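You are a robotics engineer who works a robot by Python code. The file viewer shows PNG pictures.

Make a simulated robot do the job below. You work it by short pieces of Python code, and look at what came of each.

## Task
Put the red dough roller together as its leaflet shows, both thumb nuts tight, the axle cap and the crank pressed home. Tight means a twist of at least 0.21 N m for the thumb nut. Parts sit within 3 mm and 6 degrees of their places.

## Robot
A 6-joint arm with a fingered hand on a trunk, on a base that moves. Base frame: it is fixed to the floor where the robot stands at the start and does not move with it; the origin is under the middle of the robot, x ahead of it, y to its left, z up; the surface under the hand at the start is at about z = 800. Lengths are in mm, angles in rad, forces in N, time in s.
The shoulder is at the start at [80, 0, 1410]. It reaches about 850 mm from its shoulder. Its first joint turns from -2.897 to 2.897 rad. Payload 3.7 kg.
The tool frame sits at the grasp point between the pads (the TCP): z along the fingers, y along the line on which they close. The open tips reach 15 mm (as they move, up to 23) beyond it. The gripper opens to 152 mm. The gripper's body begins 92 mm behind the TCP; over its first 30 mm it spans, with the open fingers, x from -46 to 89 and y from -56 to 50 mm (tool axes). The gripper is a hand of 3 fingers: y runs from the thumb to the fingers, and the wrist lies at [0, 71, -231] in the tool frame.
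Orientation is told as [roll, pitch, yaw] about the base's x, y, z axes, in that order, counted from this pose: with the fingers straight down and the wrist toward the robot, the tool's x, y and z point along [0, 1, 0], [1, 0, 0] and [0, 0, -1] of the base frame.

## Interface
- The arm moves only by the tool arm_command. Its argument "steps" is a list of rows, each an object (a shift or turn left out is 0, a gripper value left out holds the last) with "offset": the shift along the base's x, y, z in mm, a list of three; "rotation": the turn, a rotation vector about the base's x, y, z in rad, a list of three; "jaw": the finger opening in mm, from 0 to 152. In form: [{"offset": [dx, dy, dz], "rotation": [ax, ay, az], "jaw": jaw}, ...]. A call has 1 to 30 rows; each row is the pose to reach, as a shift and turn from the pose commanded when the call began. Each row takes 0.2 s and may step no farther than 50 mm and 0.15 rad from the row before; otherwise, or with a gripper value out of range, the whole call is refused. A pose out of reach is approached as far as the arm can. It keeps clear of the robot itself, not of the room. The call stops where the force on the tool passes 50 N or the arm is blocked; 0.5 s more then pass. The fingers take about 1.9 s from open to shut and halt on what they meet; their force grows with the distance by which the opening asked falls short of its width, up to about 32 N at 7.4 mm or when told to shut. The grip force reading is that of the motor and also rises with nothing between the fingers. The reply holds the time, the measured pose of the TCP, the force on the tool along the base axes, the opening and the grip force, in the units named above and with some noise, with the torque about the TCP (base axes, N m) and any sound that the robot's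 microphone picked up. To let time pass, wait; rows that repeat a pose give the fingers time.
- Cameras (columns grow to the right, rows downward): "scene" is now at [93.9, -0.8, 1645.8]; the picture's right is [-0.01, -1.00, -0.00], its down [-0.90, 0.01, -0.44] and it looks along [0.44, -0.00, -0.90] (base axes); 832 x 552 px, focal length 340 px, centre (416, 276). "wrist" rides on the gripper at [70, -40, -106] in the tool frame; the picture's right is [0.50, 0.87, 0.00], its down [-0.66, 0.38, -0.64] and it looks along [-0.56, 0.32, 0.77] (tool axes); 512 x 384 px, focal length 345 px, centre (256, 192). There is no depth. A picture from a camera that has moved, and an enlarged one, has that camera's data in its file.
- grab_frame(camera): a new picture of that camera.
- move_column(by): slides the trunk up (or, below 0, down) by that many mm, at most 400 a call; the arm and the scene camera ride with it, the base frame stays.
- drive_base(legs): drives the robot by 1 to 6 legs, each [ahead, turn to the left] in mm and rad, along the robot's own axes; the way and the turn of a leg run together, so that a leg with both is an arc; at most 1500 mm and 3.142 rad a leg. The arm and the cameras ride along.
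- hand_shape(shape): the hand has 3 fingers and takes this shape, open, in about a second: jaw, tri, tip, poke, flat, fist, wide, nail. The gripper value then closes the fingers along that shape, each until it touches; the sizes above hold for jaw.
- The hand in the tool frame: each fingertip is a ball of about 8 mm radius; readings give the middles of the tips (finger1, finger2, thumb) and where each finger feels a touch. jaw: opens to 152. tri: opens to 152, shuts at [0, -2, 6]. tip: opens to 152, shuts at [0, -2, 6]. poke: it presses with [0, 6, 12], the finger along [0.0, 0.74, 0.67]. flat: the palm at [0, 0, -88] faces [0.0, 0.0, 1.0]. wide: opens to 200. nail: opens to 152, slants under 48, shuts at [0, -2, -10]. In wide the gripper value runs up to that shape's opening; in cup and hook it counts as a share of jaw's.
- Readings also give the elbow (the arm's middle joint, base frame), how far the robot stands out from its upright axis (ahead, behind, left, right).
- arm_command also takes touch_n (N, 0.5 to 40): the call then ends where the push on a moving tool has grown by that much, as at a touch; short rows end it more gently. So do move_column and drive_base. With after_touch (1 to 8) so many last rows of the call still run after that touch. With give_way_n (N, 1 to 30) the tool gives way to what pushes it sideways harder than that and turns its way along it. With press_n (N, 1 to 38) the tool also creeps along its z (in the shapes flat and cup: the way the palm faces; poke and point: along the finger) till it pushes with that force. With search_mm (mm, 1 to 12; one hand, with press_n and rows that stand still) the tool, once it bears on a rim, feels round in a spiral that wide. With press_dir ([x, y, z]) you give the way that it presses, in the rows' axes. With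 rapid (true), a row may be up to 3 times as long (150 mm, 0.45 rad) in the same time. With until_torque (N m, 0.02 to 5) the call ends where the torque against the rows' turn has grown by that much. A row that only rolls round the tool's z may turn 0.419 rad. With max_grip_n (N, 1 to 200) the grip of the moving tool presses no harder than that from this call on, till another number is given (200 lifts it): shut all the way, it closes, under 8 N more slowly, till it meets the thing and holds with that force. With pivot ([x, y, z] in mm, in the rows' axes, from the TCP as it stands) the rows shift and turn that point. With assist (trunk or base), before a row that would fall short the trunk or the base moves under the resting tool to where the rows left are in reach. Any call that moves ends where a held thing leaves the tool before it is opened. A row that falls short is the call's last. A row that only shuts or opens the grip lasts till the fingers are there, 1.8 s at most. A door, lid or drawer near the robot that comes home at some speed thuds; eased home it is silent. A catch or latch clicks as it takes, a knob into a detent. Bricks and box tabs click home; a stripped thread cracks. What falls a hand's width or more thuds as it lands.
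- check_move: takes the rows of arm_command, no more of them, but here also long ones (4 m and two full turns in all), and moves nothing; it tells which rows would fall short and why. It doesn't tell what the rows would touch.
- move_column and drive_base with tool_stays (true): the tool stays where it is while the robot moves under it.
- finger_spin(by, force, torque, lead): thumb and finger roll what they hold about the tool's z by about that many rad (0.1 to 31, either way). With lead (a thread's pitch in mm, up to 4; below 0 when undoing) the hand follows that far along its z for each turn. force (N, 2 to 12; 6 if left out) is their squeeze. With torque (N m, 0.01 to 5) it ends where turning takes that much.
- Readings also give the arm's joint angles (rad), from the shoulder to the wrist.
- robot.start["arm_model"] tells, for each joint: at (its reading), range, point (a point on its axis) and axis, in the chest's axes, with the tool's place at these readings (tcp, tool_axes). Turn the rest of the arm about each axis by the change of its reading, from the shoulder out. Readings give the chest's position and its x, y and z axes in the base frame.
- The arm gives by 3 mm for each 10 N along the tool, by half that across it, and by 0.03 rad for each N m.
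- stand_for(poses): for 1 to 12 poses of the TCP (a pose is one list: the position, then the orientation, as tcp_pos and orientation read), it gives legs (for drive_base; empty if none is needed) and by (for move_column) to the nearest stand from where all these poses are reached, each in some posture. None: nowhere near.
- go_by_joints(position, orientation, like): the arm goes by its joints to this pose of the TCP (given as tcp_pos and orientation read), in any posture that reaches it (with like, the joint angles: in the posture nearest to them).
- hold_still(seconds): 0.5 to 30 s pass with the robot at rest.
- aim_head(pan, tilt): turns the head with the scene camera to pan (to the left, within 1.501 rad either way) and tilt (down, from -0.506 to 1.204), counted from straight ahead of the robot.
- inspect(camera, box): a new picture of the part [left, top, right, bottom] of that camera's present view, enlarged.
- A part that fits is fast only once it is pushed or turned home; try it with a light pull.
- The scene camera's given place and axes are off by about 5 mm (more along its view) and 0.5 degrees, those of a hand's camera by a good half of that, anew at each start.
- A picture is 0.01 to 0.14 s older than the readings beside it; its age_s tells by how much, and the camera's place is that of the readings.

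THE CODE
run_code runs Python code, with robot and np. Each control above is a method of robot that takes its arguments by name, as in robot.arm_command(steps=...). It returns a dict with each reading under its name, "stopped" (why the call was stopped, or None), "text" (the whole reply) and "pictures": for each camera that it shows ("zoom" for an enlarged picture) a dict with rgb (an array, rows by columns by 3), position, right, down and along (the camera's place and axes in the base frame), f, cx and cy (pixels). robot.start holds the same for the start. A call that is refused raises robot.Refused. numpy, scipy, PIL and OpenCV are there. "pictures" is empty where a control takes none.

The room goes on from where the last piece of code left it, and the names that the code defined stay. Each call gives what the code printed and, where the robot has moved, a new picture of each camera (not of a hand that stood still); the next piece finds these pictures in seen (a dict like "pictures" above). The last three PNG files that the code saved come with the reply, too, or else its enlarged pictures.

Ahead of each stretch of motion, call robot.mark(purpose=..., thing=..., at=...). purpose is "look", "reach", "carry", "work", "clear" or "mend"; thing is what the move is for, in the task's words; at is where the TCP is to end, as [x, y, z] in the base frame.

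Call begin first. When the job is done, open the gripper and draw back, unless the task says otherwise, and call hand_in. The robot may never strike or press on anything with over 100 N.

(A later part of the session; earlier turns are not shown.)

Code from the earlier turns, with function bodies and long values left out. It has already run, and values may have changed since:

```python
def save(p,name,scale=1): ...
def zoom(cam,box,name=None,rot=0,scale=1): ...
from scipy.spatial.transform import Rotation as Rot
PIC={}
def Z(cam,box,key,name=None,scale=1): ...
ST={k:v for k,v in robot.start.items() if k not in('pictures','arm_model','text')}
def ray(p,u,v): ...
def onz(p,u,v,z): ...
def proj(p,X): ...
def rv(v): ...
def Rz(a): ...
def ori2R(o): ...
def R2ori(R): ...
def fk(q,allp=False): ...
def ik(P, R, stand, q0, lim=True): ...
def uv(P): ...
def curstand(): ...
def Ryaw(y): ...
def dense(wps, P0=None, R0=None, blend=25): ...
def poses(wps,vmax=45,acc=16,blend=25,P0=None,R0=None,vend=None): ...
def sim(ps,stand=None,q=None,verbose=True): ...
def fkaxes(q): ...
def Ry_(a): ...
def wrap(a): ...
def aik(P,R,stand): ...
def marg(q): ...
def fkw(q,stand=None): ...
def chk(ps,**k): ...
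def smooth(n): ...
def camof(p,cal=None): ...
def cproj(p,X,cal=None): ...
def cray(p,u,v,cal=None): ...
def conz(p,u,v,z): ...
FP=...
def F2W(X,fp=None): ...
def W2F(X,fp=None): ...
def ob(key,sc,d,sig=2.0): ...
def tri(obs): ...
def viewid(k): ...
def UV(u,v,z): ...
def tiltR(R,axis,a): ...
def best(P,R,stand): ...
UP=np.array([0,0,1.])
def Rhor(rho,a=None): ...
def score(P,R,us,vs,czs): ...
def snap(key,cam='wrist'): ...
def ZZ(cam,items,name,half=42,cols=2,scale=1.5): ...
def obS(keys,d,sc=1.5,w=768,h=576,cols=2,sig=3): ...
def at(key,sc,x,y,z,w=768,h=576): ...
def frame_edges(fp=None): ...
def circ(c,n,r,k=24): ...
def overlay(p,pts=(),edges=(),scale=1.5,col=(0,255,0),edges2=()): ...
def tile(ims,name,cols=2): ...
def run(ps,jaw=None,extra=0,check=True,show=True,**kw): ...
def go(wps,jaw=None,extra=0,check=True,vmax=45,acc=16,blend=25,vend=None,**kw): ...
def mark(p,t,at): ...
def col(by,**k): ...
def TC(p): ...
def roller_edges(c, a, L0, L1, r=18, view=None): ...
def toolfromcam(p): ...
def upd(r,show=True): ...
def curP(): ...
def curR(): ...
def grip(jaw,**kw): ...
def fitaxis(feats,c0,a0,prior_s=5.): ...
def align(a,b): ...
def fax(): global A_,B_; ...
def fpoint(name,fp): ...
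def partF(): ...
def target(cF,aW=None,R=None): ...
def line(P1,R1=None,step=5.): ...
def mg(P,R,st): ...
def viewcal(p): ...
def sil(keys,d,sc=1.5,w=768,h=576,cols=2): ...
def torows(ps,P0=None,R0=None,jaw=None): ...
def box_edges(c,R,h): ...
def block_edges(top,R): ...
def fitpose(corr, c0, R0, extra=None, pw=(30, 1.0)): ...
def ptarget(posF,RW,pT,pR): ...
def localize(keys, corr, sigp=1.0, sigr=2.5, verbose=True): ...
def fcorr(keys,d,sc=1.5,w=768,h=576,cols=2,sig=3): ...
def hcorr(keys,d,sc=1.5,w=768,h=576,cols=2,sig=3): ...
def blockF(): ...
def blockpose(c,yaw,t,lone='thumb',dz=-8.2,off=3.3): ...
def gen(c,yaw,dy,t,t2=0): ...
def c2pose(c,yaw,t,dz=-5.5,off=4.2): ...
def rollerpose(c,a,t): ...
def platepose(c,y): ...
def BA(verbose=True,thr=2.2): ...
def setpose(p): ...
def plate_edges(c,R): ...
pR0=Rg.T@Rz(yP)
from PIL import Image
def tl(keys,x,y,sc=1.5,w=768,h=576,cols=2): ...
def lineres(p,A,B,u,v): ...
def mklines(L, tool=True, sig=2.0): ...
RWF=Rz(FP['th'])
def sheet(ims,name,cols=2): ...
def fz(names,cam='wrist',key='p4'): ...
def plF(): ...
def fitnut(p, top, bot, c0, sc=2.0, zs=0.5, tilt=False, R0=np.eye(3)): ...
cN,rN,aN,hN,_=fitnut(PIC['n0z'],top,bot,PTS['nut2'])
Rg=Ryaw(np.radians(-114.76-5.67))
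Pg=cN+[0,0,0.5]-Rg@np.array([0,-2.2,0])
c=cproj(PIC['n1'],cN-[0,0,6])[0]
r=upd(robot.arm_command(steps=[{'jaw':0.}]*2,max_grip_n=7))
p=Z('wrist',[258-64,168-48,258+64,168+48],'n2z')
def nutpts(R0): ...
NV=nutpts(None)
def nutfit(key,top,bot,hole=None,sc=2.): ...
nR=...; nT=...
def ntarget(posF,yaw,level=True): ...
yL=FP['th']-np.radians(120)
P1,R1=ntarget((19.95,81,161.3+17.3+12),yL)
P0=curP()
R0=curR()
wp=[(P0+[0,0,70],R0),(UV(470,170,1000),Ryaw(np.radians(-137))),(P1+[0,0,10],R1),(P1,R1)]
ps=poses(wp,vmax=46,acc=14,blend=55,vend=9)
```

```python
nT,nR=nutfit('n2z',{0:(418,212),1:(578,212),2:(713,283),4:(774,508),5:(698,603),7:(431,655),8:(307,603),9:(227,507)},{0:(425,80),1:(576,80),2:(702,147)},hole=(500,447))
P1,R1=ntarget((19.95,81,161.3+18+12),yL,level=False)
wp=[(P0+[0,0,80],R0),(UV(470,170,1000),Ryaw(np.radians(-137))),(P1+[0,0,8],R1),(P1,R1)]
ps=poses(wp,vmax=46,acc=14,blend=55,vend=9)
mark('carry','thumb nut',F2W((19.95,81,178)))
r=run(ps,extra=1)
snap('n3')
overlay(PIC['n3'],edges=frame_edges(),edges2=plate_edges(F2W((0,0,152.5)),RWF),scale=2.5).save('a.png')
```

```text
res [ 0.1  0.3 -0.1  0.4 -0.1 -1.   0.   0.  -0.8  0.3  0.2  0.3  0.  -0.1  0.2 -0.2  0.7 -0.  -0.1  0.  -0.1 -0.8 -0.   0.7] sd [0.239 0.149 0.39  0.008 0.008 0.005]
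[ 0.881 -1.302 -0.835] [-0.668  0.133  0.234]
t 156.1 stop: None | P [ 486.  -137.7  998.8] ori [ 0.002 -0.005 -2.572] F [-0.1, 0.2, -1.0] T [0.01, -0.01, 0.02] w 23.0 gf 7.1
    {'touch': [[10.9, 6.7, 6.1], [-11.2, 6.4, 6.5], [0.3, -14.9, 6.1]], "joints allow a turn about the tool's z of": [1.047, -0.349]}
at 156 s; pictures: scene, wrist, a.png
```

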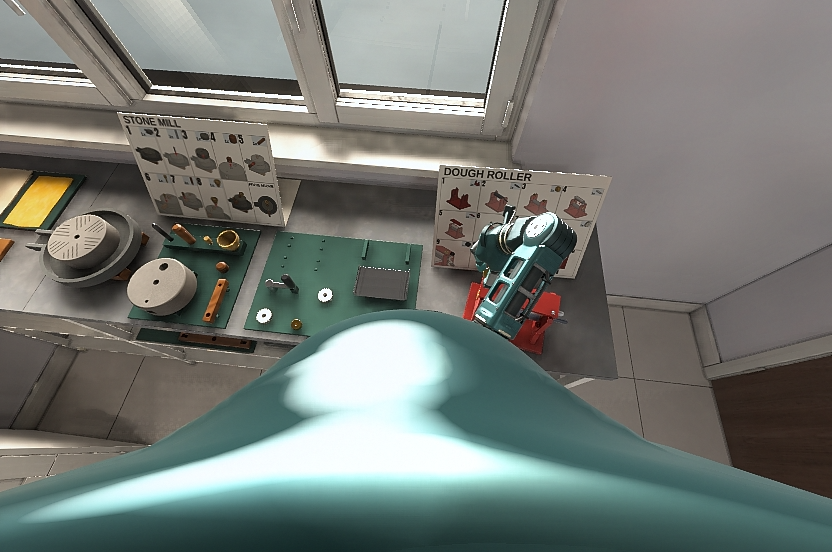

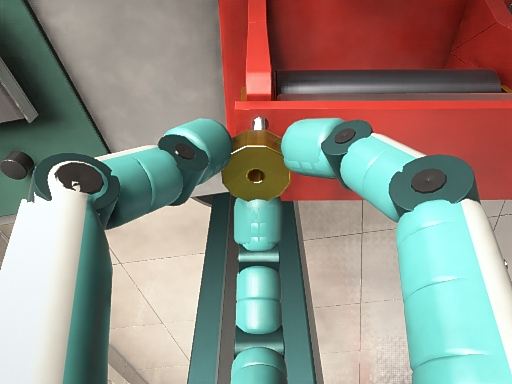

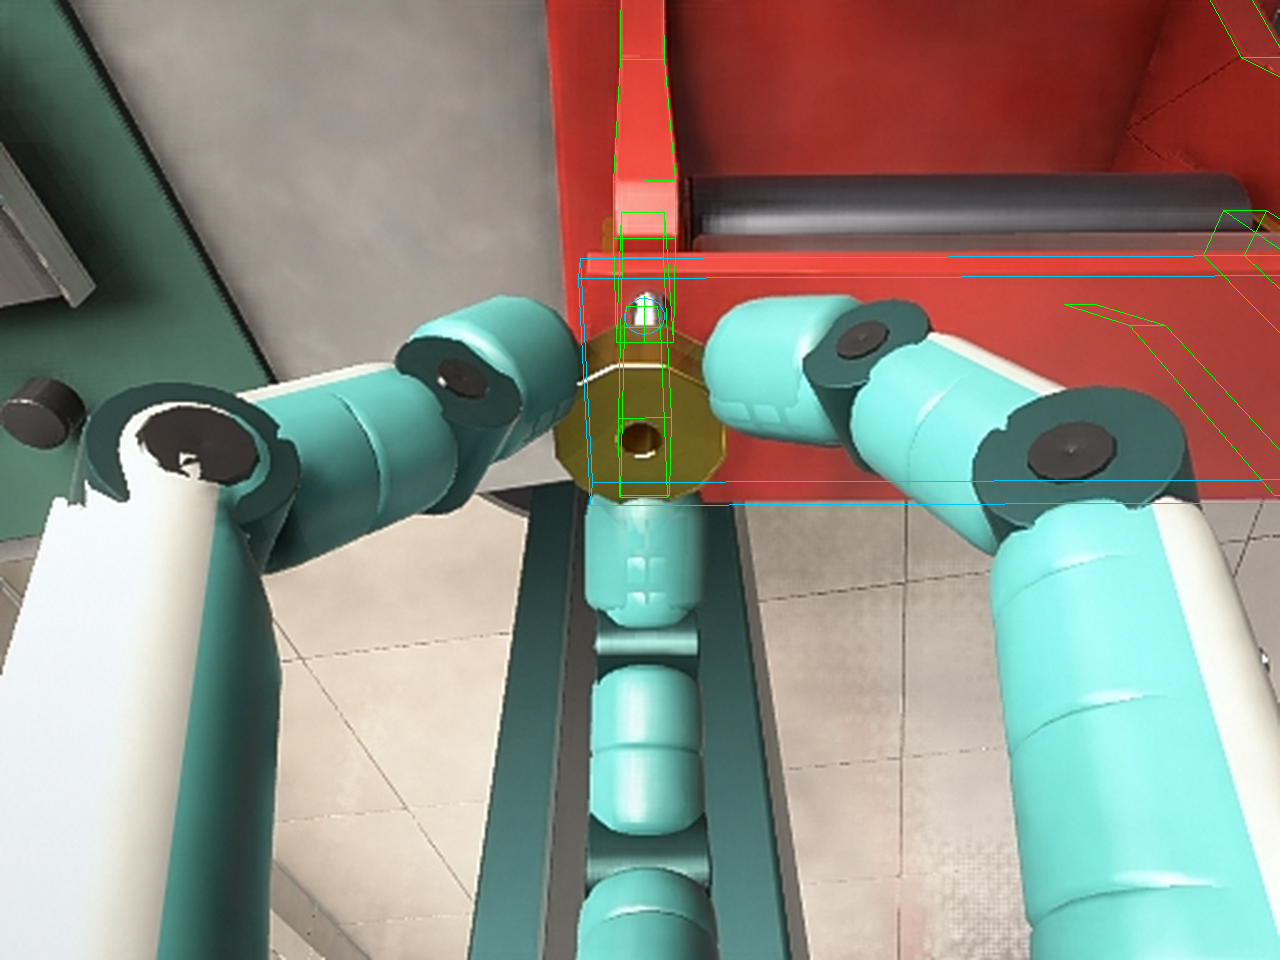

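```python
K3=['n3a','n3b','n3c','n3d']
ZZ('wrist',dict(zip(K3,[(258,100),(258,36),(470,36),(258,160)])),'b.png',half=48)
sheet([overlay(PIC[k],edges=frame_edges(),edges2=plate_edges(F2W((0,0,152.5)),RWF),scale=1.5) for k in K3],'a.png')
```

```text
at 156 s; pictures: b.png, a.png
```

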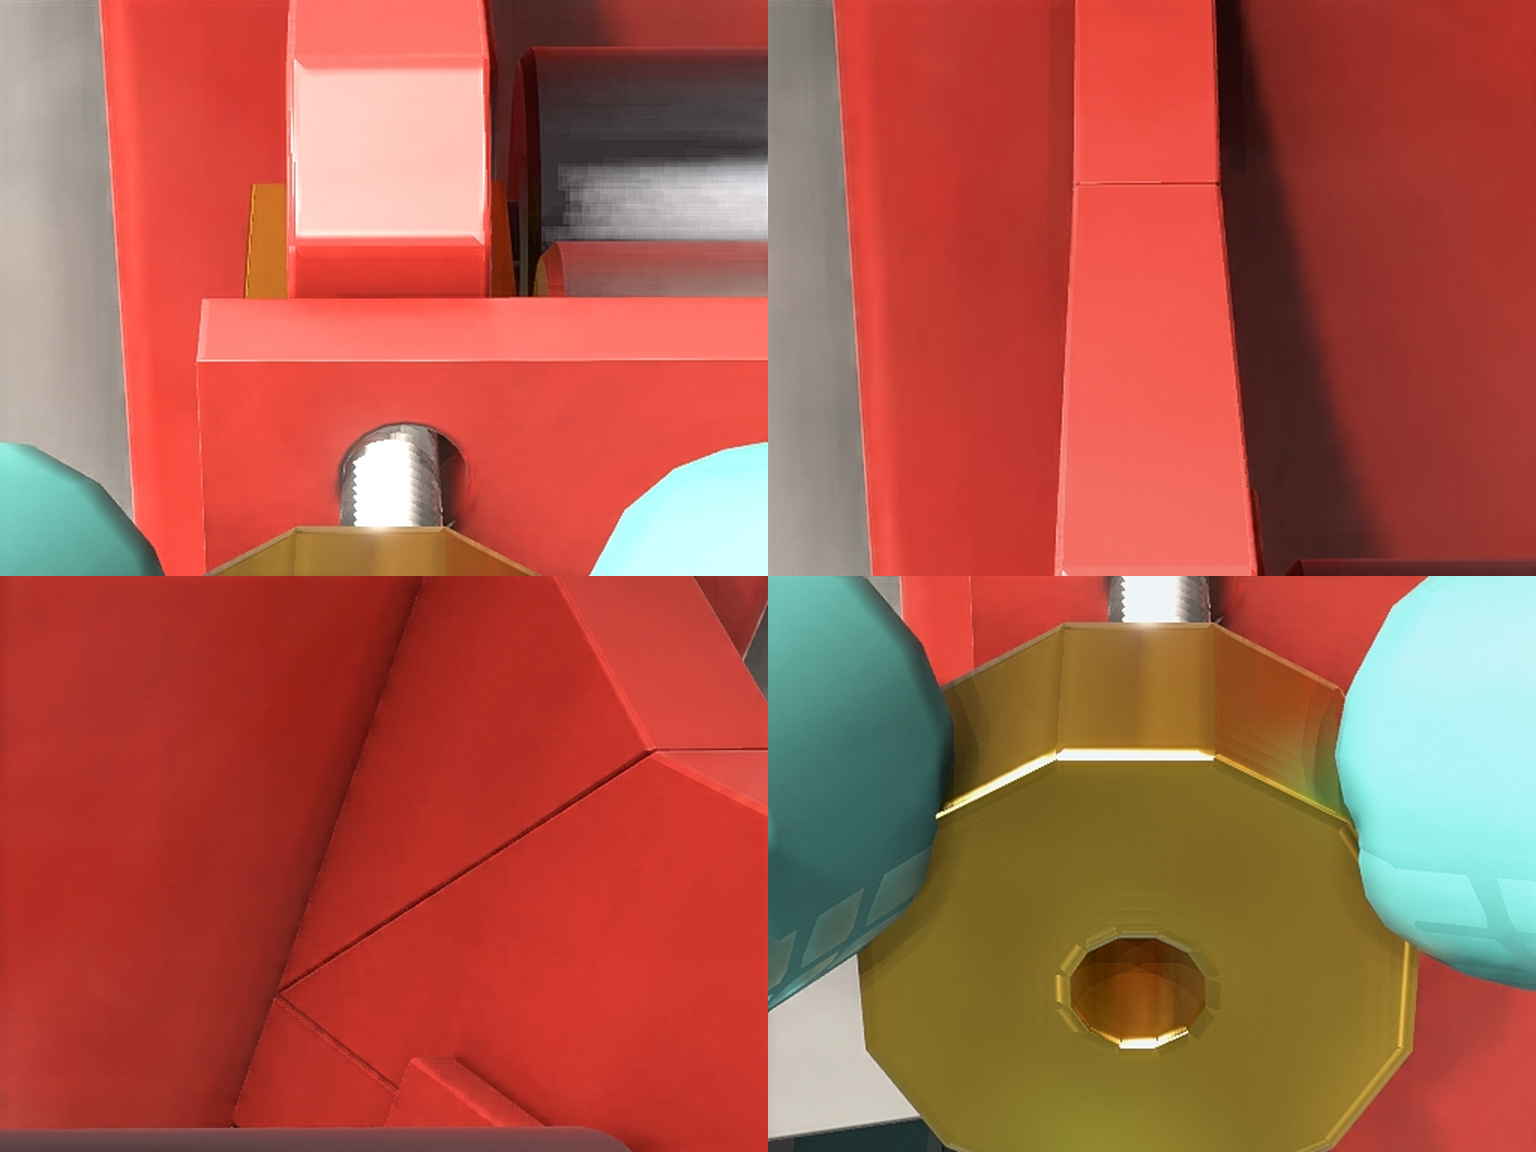

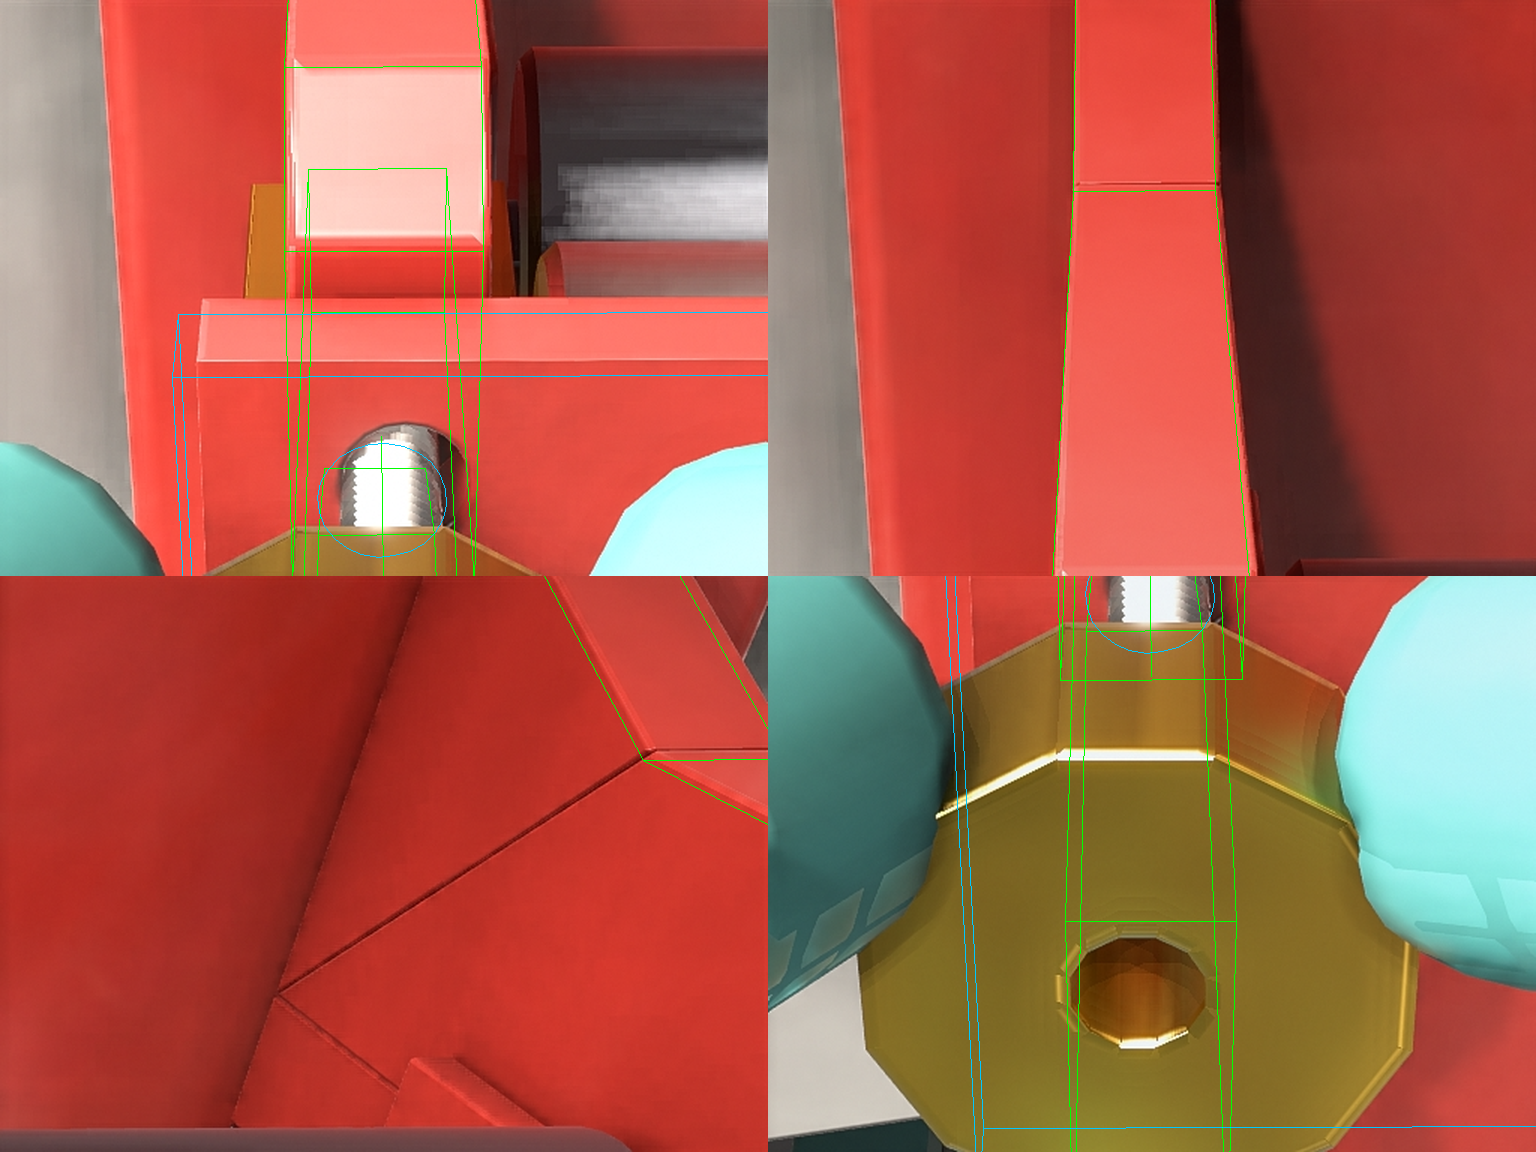

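```python
corr=fcorr(K3,[('F.L.top.o.f',(288,243)),('F.L.top.i.f',(490,243)),('F.L.ch.o.f',(287,60)),('F.L.ch.i.f',(491,59)),
('F.L.knee.o.f',(1074,184)),('F.L.knee.i.f',(1220,183)),('F.R.knee.i.f',(652,750))])
localize(K3,corr)
def nutF(): return W2F(curP()+curR()@nT).round(2), np.degrees((RWF.T@curR()@nR)[:2,2]).round(2)
print(nutF(), cproj(PIC['n3a'],F2W((19.95,81,155)),viewcal(PIC['n3a']))*1.5, cproj(TC(PIC['n3d']),nT)*1.5+[768,576])
P1,R1=ntarget((19.95,81,186),yL,level=False); R1=align(R1@(nR[:,2]*0.5+np.array([0,0,-.5])),UP)@R1; P1=F2W((19.95,81,186))-R1@nT
mark('carry','thumb nut',P1-[0,0,10])
ps=[(P1,R1)]+[(P1-[0,0,2.5*k],R1) for k in range(1,8)]
r=run(ps,touch_n=2)
print(nutF())
```

```text
view res [ 0.5  0.5 -0.3  0.1  0.7 -0.3 -1.2 -0.3  0.7 -0.1 -0.4  0.   0.   0.2] err [-0.4  0.2  0.5 -0.6 -0.1  1. ] shift [-0.56  0.36 -0.24]
(array([ 19.44,  82.11, 190.36]), array([0.19, 0.99])) [[388.412 516.6  ]] [[1139.862  993.19 ]]
t 158.1 stop: stopped in row 7: the force on the tool changed by as much as was asked; the commanded pose now lies on the row's line, as far along as the tool got | P [ 485.5 -139.7  984.9] ori [ 0.003  0.007 -2.573] F [-0.5, 0.7, -0.1] T [0.02, -0.01, -0.02] w 23.2 gf 7.0
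    {'touch': [[10.9, 7.4, 5.7], [-11.3, 6.0, 5.6], [0.1, -14.8, 6.2]], "joints allow a turn about the tool's z of": [1.047, -0.524], 'stopped in row 7': "the force on the tool changed by as much as was asked; the commanded pose now lies on the row's line, as far along as the tool got"}
(array([ 20.51,  79.74, 176.69]), array([-0.22,  0.38]))
at 158 s; pictures: scene, wrist
```

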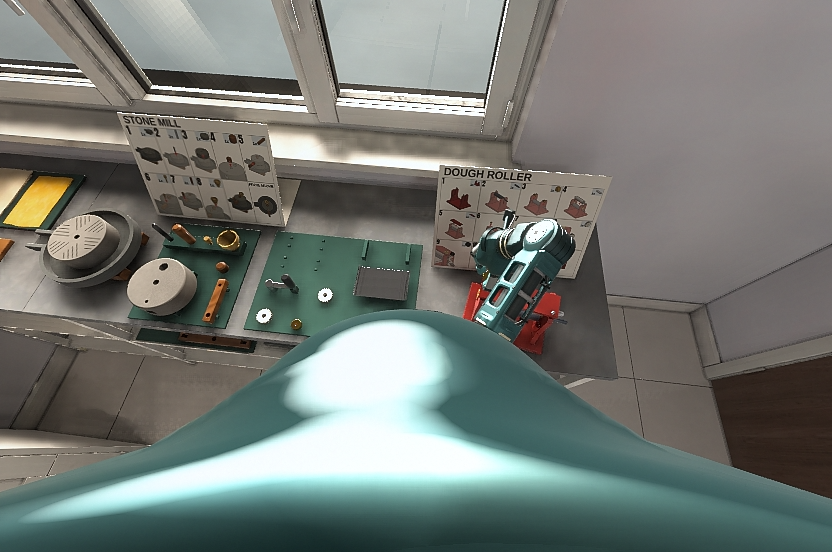

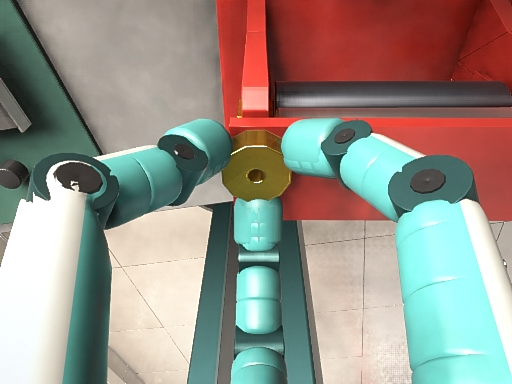

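```python
snap('n4')
K3=['n4a','n4b','n4c','n4d']
ZZ('wrist',dict(zip(K3,[(258,110),(258,36),(470,36),(258,160)])),'b.png',half=48)
```

```text
at 158 s; pictures: b.png
```

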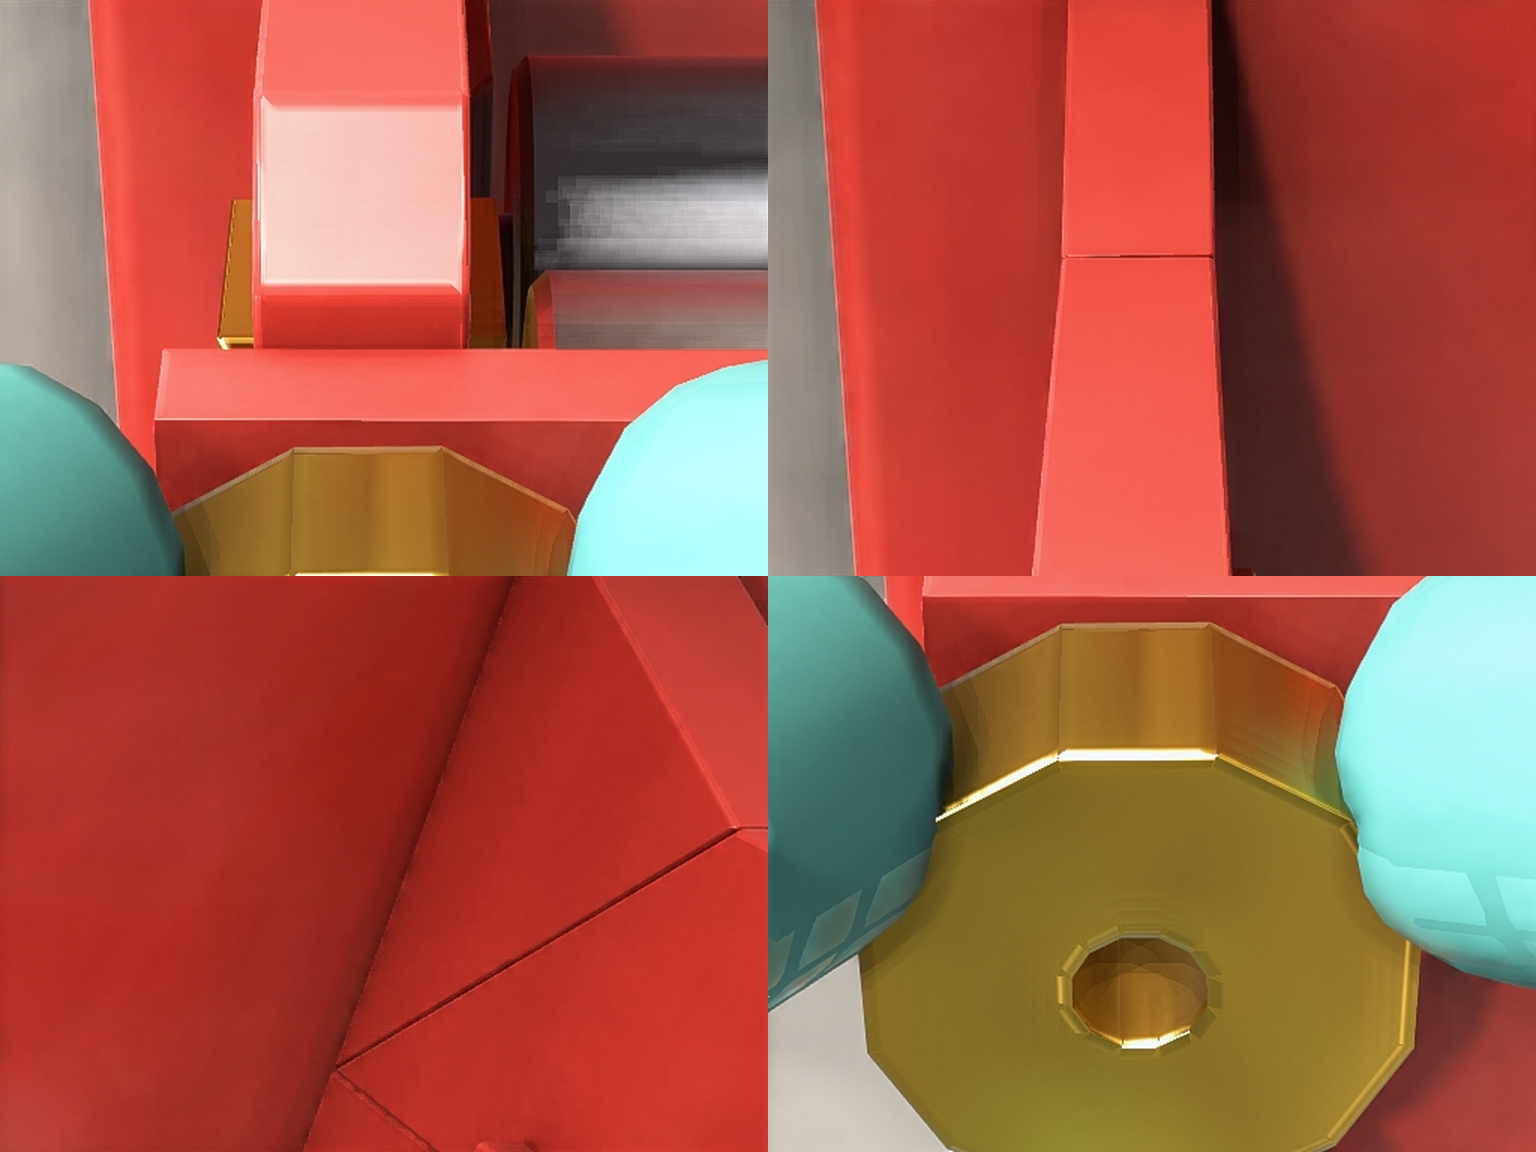

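```python
corr=fcorr(K3,[('F.L.top.o.f',(253,289)),('F.L.top.i.f',(469,291)),('F.L.ch.o.f',(255,98)),('F.L.ch.i.f',(469,98)),
('F.L.knee.o.f',(1063,256)),('F.L.knee.i.f',(1215,257)),('F.R.knee.i.f',(737,828))])
localize(K3,corr); print(nutF())
print(ST['tcp_pos'],ST['orientation'])
```

```text
view res [ 0.7  1.2 -0.6  0.5  0.4 -0.9 -0.7 -0.9  0.6  0.3 -0.4 -0.2  0.   0.1] err [-0.4  0.   0.  -0.3 -0.1  0.5] shift [-0.07  0.38  0.02]
(array([ 20.44,  80.12, 176.71]), array([-0.2 ,  0.39]))
[485.9, -140.8, 983.6] [0.004, 0.007, -2.573]
at 158 s; pictures: none, as the robot has not moved
```

```python
d=RWF@np.array([-0.5,0.9,0.])
mark('work','thumb nut',curP()+d-[0,0,7])
rows=[{'offset':list(d)}]*4
r=upd(robot.arm_command(steps=rows,press_n=3)); print(r['text'][:600])
print(nutF())
```

```text
t 159.3 stop: None | P [ 485.1 -138.3  981.4] ori [ 0.006  0.008 -2.572] F [3.0, -0.1, 0.2] T [-0.03, -0.02, 0.01] w 23.2 gf 7.4
    {'mean force': [1.33, 0.06, 0.13], 'touch': [[11.6, 6.6, 6.3], [-11.3, 6.2, 6.9], [0.5, -15.2, 6.6]], "joints allow a turn about the tool's z of": [1.047, -0.524]}
time_s: 159.3
tcp_pos: [486.0, -139.8, 981.1]
orientation: [0.005, 0.007, -2.573]
contact_force: [3.0, -0.1, 0.2]
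mean force: [1.33, 0.06, 0.13]
wrist_torque: [-0.03, -0.02, 0.01]
gripper_width: 23.2
grip_force: 7.4
shape: tip
fingertips: [[16.4, 10.7, 6.3], [-16.2, 9.1, 6.1], [-0.1, -21.2, 6.4]]
touch: [[11.6, 6.6, 6.3], [-11.3, 6.2, 6.9], [0.5, -15.2, 6.6]]
joint angles: [0.628, 0.274, 0.0, 1.66, 0.7, -1.723, 1.948]
elbow: [246.8, 8.1, 1153.3]
joints allow a turn about the tool's z of: [1.047, -0.524]
trunk travel left (down, up): [-830.0, 10.0]
robot x, y, heading: [77.0, 115.7, -0.179]
sta
(array([ 19.5 ,  80.81, 173.16]), array([-0.38,  0.44]))
at 159 s; pictures: scene, wrist
```

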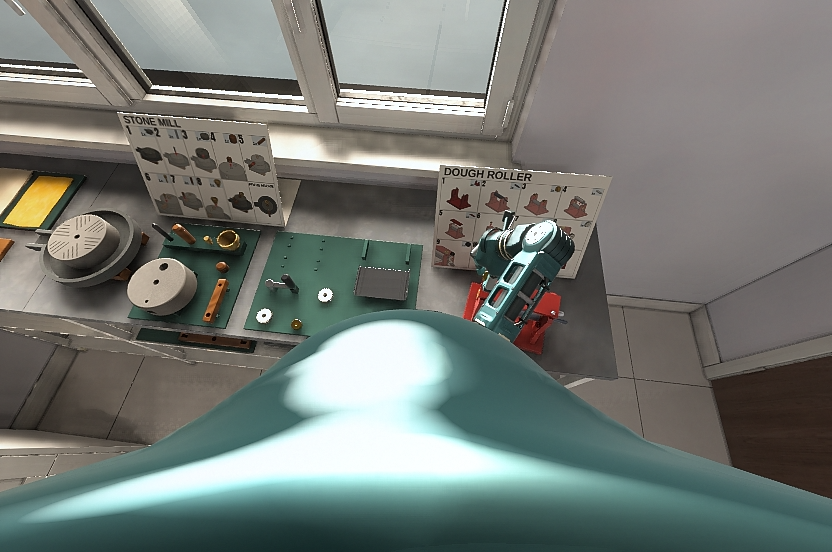

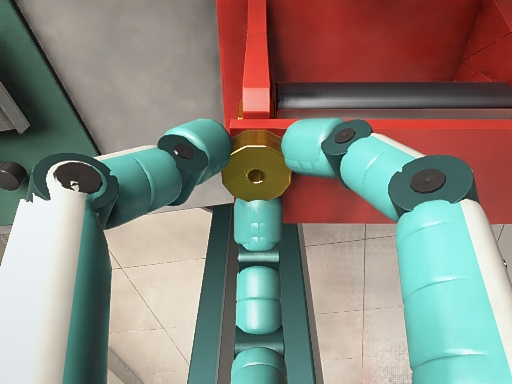

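```python
snap('n5')
K3=['n5a','n5b','n5c','n5d']
ZZ('wrist',dict(zip(K3,[(258,110),(258,36),(470,36),(258,160)])),'b.png',half=48)
```

```text
at 159 s; pictures: b.png
```

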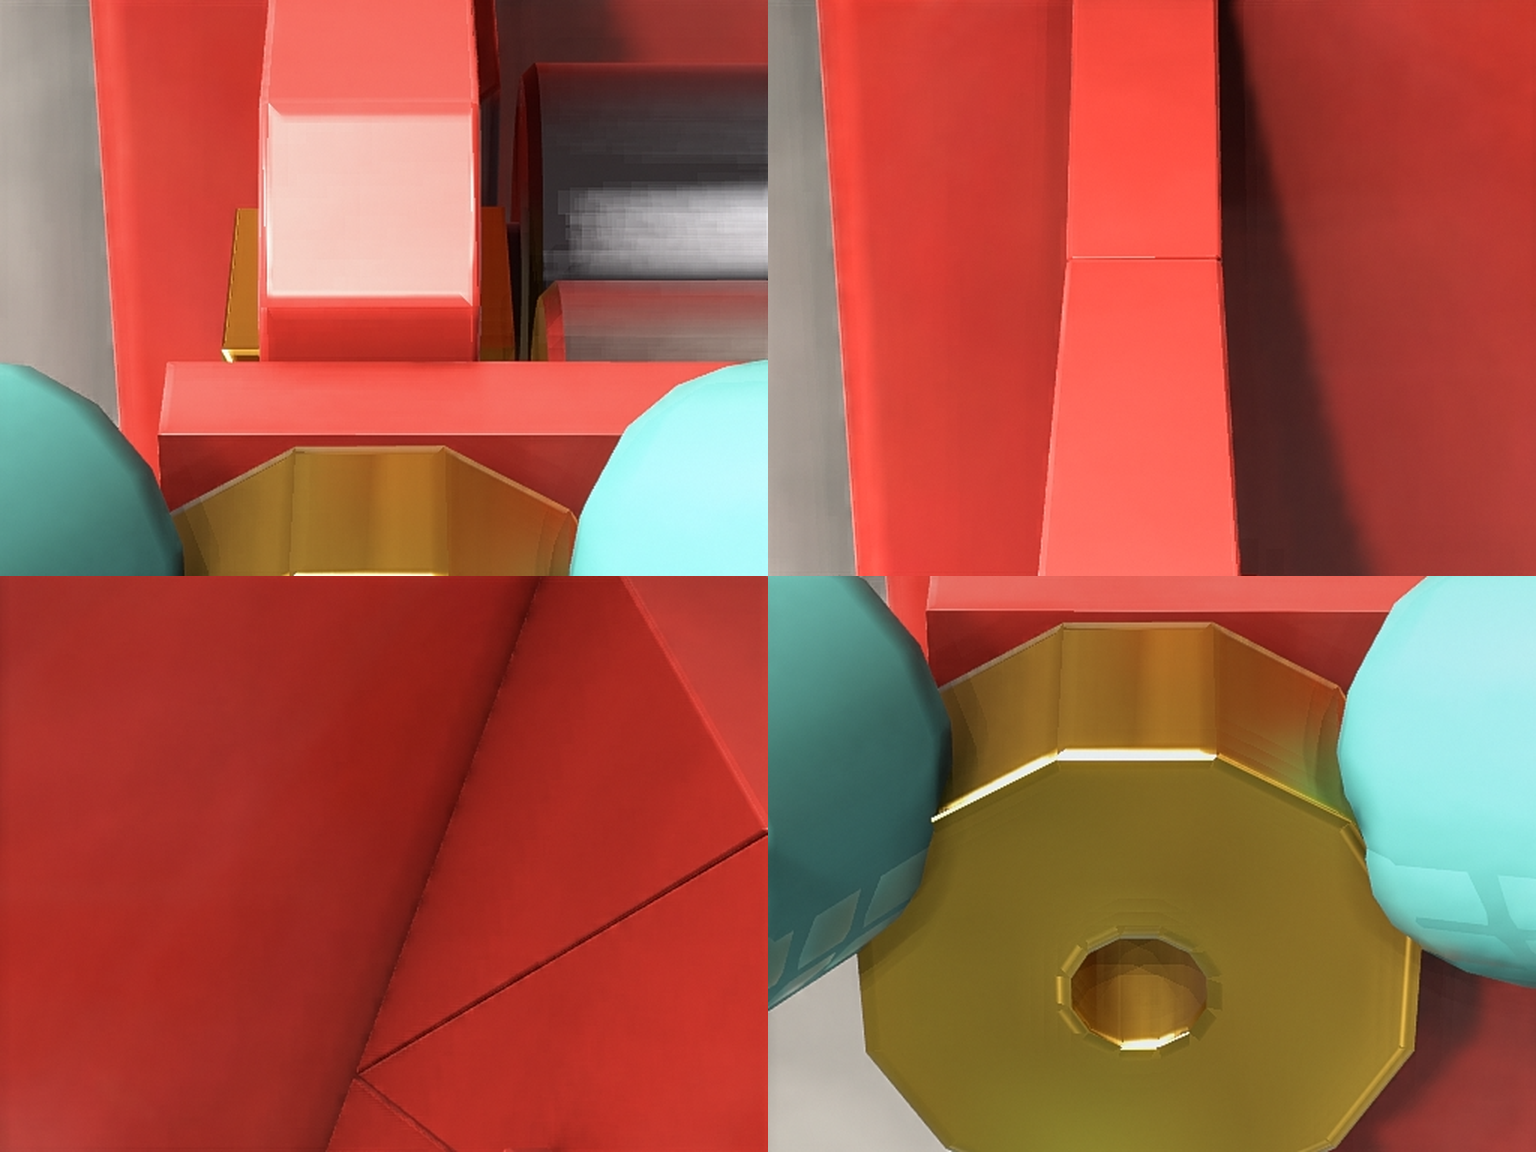

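```python
corr=fcorr(K3,[('F.L.top.o.f',(259,302)),('F.L.top.i.f',(481,303)),('F.L.ch.o.f',(260,104)),('F.L.ch.i.f',(480,104)),
('F.L.knee.o.f',(1067,258)),('F.L.knee.i.f',(1222,258)),('F.R.knee.i.f',(765,832))])
localize(K3,corr); print(nutF())
mark('work','thumb nut',curP()-[0,0,4])
r=upd(robot.finger_spin(by=9.0,force=7,torque=0.3,lead=1.0)); print(r['text'][:1200])
snap('n6')
K3=['n6a','n6b','n6c','n6d']
ZZ('wrist',dict(zip(K3,[(258,110),(258,36),(470,36),(258,160)])),'b.png',half=48)
```

```text
view res [ 0.9  0.5 -1.   0.2  0.9 -0.5 -0.7 -0.5  0.4  0.2 -0.9  0.1  0.4  0.1] err [ 0.   0.2 -0.2 -0.6  0.8  0.1] shift [-0.09 -0.16  0.32]
(array([ 19.41,  80.65, 173.48]), array([-0.35,  0.49]))
t 219.1 stop: None | P [ 486.5 -138.   976.2] ori [-0.026  0.002  3.012] F [-0.8, -0.3, 0.5] T [-0.01, 0.03, -0.01] w 33.1 gf 0.0
    {'mean force': [0.42, 0.1, 0.05], 'fingers rolled': 4.887, 'strokes': 8}
time_s: 219.1
tcp_pos: [489.3, -140.2, 977.6]
orientation: [-0.025, 0.001, 3.012]
contact_force: [-0.8, -0.3, 0.5]
mean force: [0.42, 0.1, 0.05]
wrist_torque: [-0.01, 0.03, -0.01]
gripper_width: 33.1
grip_force: 0.0
shape: tip
fingertips: [[21.0, 10.8, 5.6], [-21.3, 12.0, 6.5], [0.0, -25.1, 6.6]]
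joint angles: [0.56, 0.173, 0.0, 1.789, 0.403, -1.386, 2.581]
elbow: [228.9, 38.7, 1137.7]
trunk travel left (down, up): [-830.0, 10.0]
robot x, y, heading: [77.0, 115.7, -0.179]
stands out: [515.0, 268.0, 304.0, 304.0]
chest position: [81.9, 112.9, 1470.8]
chest axes: [[0.9835, -0.181, 0.0], [0.181, 0.9835, 0.0001], [0.0, -0.0001, 1.0]]
head pan, tilt: [-0.009, 1.114]
fingers rolled: 4.887
strokes: 8
at 219 s; pictures: scene, wrist, b.png
```

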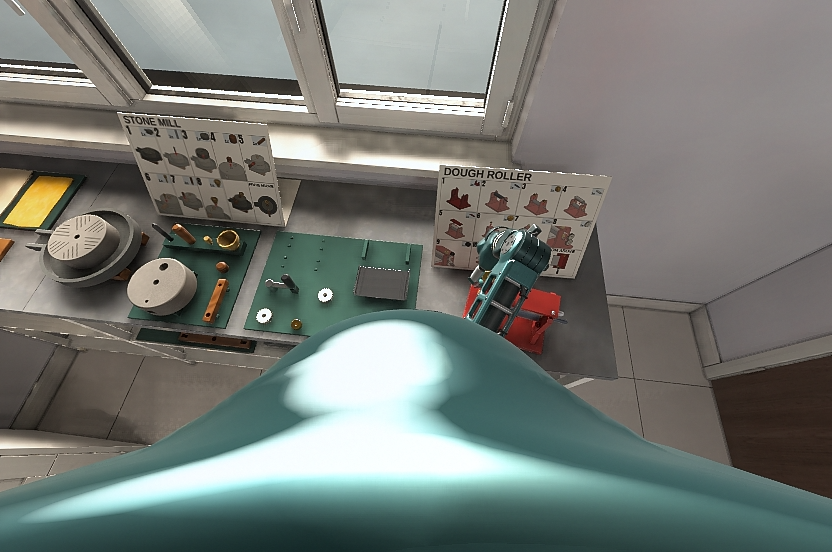

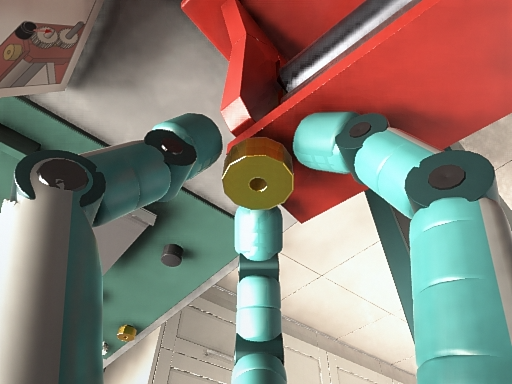

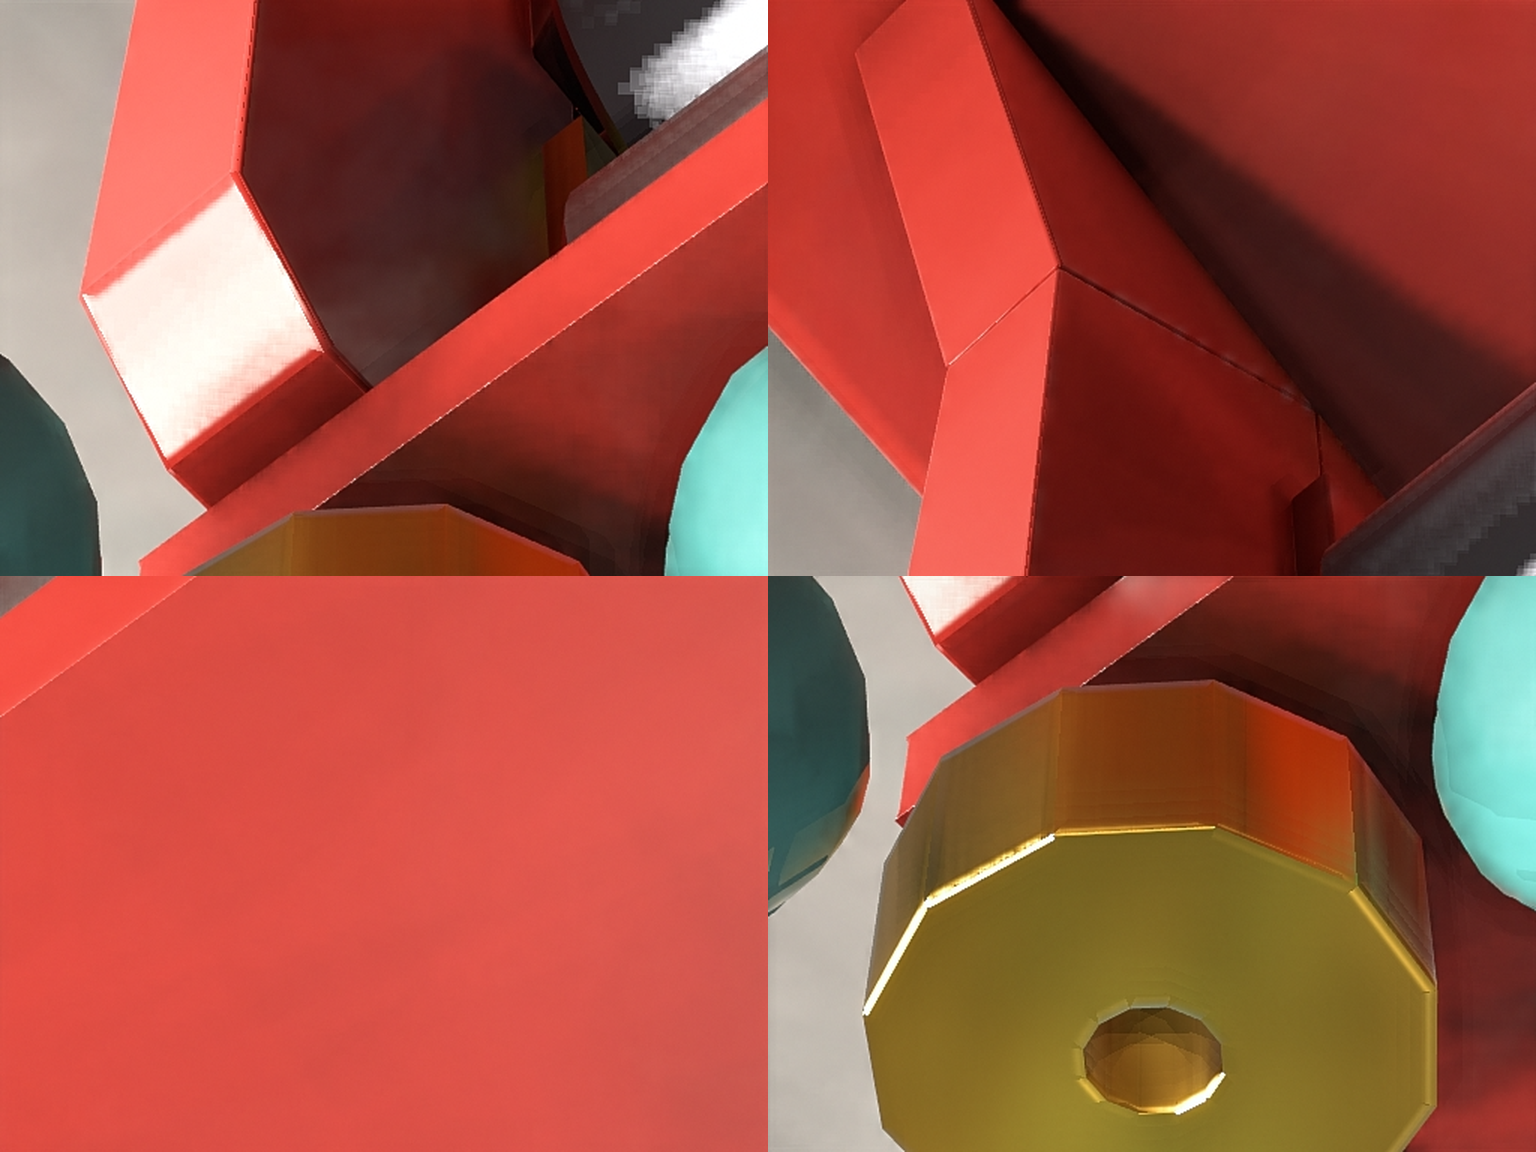

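```python
corr=fcorr(K3,[('F.L.top.o.f',(168,469)),('F.L.top.i.f',(329,349)),('F.L.ch.o.f',(81,294)),('F.L.ch.i.f',(238,171)),
('F.L.knee.o.f',(947,366)),('F.L.knee.i.f',(1060,266))])
localize(K3,corr)
off=lambda d:{i:(x-768,y-576) for i,(x,y) in d.items()}
nT2,nR2=nutfit('n6d',off({0:(1054,834),1:(1217,826),2:(1355,888),3:(1436,990),4:(1436,1104),11:(926,903),10:(864,1014)}),off({0:(1062,688),1:(1214,680),2:(1346,738),3:(1423,838),11:(941,757),10:(884,861)}),hole=(1153-768,1058-576),sc=1.5)
print(W2F(curP()+curR()@nT2), W2F(curP()))
```

```text
view res [-0.3  0.2  0.4 -0.6 -0.5  1.  -0.3 -0.3  0.4  0.2  0.4 -0.4] err [-0.6  0.4 -0.6  0.1  0.8  0.6] shift [0.41 0.27 0.71]
res [ 0.   0.2 -0.6  0.5  1.  -0.9  0.1 -0.3 -0.3  0.2 -0.7  0.7 -0.  -0.6  0.6 -0.3  0.   0.1  0.2 -0.3 -1.   0.2  0.4 -0.5  0.3  0.4  0.1  0.5] sd [0.168 0.104 0.276 0.005 0.005 0.004]
[-0.03  -0.039 -4.154] [-0.78  -1.714  3.553]
[ 19.689  81.177 171.975] [ 19.63   81.236 167.822]
at 219 s; pictures: none, as the robot has not moved
```

```python
axP=curP()+curR()@nT2; print(axP)
def yawof(R=None):
    y=np.degrees(R2ori(curR() if R is None else R)[2]); return y-360 if y>0 else y
def turnps(P,y0,y1,step,dz=0.,P0=None,ease=True):
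    n=max(1,int(np.ceil(abs(y1-y0)/step))); P0=P if P0 is None else P0
    f=np.arange(1,n+1)/n
    return [(P0+(P-P0)*min(1,k*2)+[0,0,dz*k],Ryaw(np.radians(y0+(y1-y0)*k))) for k in f]
for y1 in (-125,-120,-115,-110,-105,-100,-205,-210,-215,-220):
    ps=turnps(axP,yawof(),y1,8,P0=curP())
    print(y1,robot.check_move(steps=torows(ps))['text'][:150])
```

```text
[ 487.024 -138.063  981.048]
-125 every row is in reach
fingertips at the last pose, as now bent (base frame): [[498.0, -161.0, 975.0], [464.0, -137.0, 975.0], [502.0, -119.0, 975.0]]
-120 every row is in reach
fingertips at the last pose, as now bent (base frame): [[500.0, -160.0, 975.0], [464.0, -139.0, 975.0], [500.0, -118.0, 975.0]]
-115 every row is in reach
fingertips at the last pose, as now bent (base frame): [[502.0, -159.0, 975.0], [464.0, -141.0, 975.0], [498.0, -117.0, 975.0]]
-110 would fall short: row 10 (row 10: joint 5 at its end (1 is at the shoulder); short by 1.0 mm and 0.105 rad; no clear posture reaches the last pose fro
-105 would fall short: row 10, 11 (row 10: joint 5 at its end (1 is at the shoulder); short by 2.0 mm and 0.052 rad; no clear posture reaches the last pose
-100 would fall short: row 10, 11 (row 10: joint 5 at its end (1 is at the shoulder); short by 1.0 mm and 0.14 rad; no clear posture reaches the last pose 
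-205 every row is in reach
fingertips at the last pose, as now bent (base frame): [[468.0, -153.0, 975.0], [486.0, -115.0, 975.0], [510.0, -150.0, 975.0]]
-210 every row is in reach
fingertips at the last pose, as now bent (base frame): [[467.0, -152.0, 975.0], [488.0, -115.0, 975.0], [509.0, -152.0, 975.0]]
-215 would fall short: row 4 (row 4: joint 6 at its end (1 is at the shoulder); short by 1.0 mm and 0.087 rad; no clear posture reaches the last pose from 
-220 would fall short: row 4, 5 (row 4: joint 6 at its end (1 is at the shoulder); short by 2.0 mm and 0.07 rad; no clear posture reaches the last pose fro
at 219 s; pictures: scene, wrist
```

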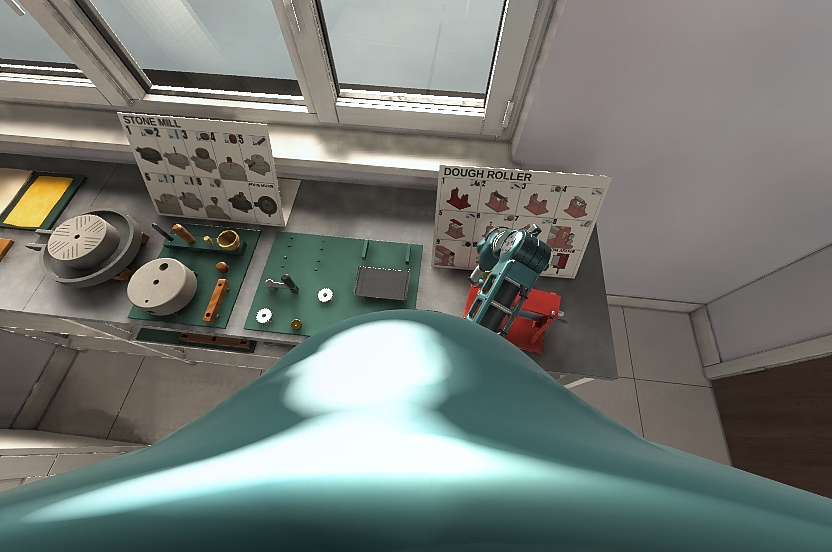

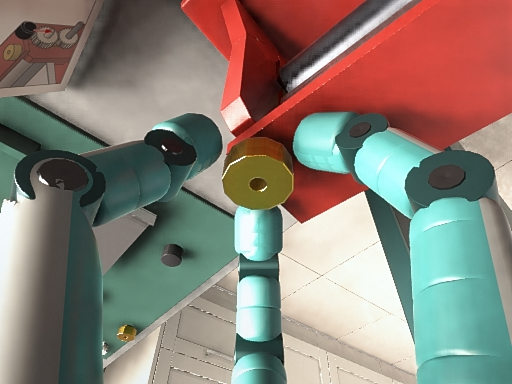

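```python
DD=[(-147.4,np.array([0.65,-1.3,-0.8])),(-187.4,np.array([2.8,-2.2,1.4]))]
def Dof(y):
    Y=np.array([d[0] for d in DD]); X=np.array([d[1] for d in DD]); deg=1 if len(set(np.round(Y/15)))<4 else 2
    return np.array([np.polyval(np.polyfit(Y,X[:,k],deg),y) for k in range(3)])
def recD(): DD.append((yawof(),np.array(ST['tcp_pos'])-curP())); print('D',round(DD[-1][0]),DD[-1][1].round(1))
def turnrows(P,y1,step,dz=0.,ease=False):
    y0=yawof(); P0=curP(); n=max(1,int(np.ceil(abs(y1-y0)/step))); f=np.arange(1,n+1)/n
    if ease: f=0.5*f+0.5*(1-np.cos(np.pi*f))/2
    R0=curR(); Rt=R0@Ryaw(np.radians(y0)).T; w=Rot.from_matrix(Rt).as_rotvec()
    return [(P0+(P-P0)*min(1,k*2)+[0,0,dz*k]+Dof(y0+(y1-y0)*k)-Dof(y0), rv(w*max(0,1-2*k))@Ryaw(np.radians(y0+(y1-y0)*k))) for k in f]
ps=turnrows(axP-[0,0,0.5],-123.9,8)
mark('work','thumb nut',axP)
r=run(ps,jaw=38); recD()
snap('n7')
p=Z('wrist',[258-64,168-48,258+64,168+48],'n7z')
Image.fromarray(p['rgb']).resize((1024,768),Image.LANCZOS).save('a.png')
print(W2F(curP()))
```

```text
t 221.0 stop: None | P [ 483.2 -137.1  978. ] ori [ 0.002  0.006 -2.162] F [-0.2, -0.2, 0.8] T [0.0, -0.02, -0.01] w 37.0 gf 0.0
    {"joints allow a turn about the tool's z of": [1.396, 0.0]}
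D -124 [ 1.1 -0.9 -2.6]
[ 15.867  80.324 168.936]
at 221 s; pictures: scene, wrist, a.png
```

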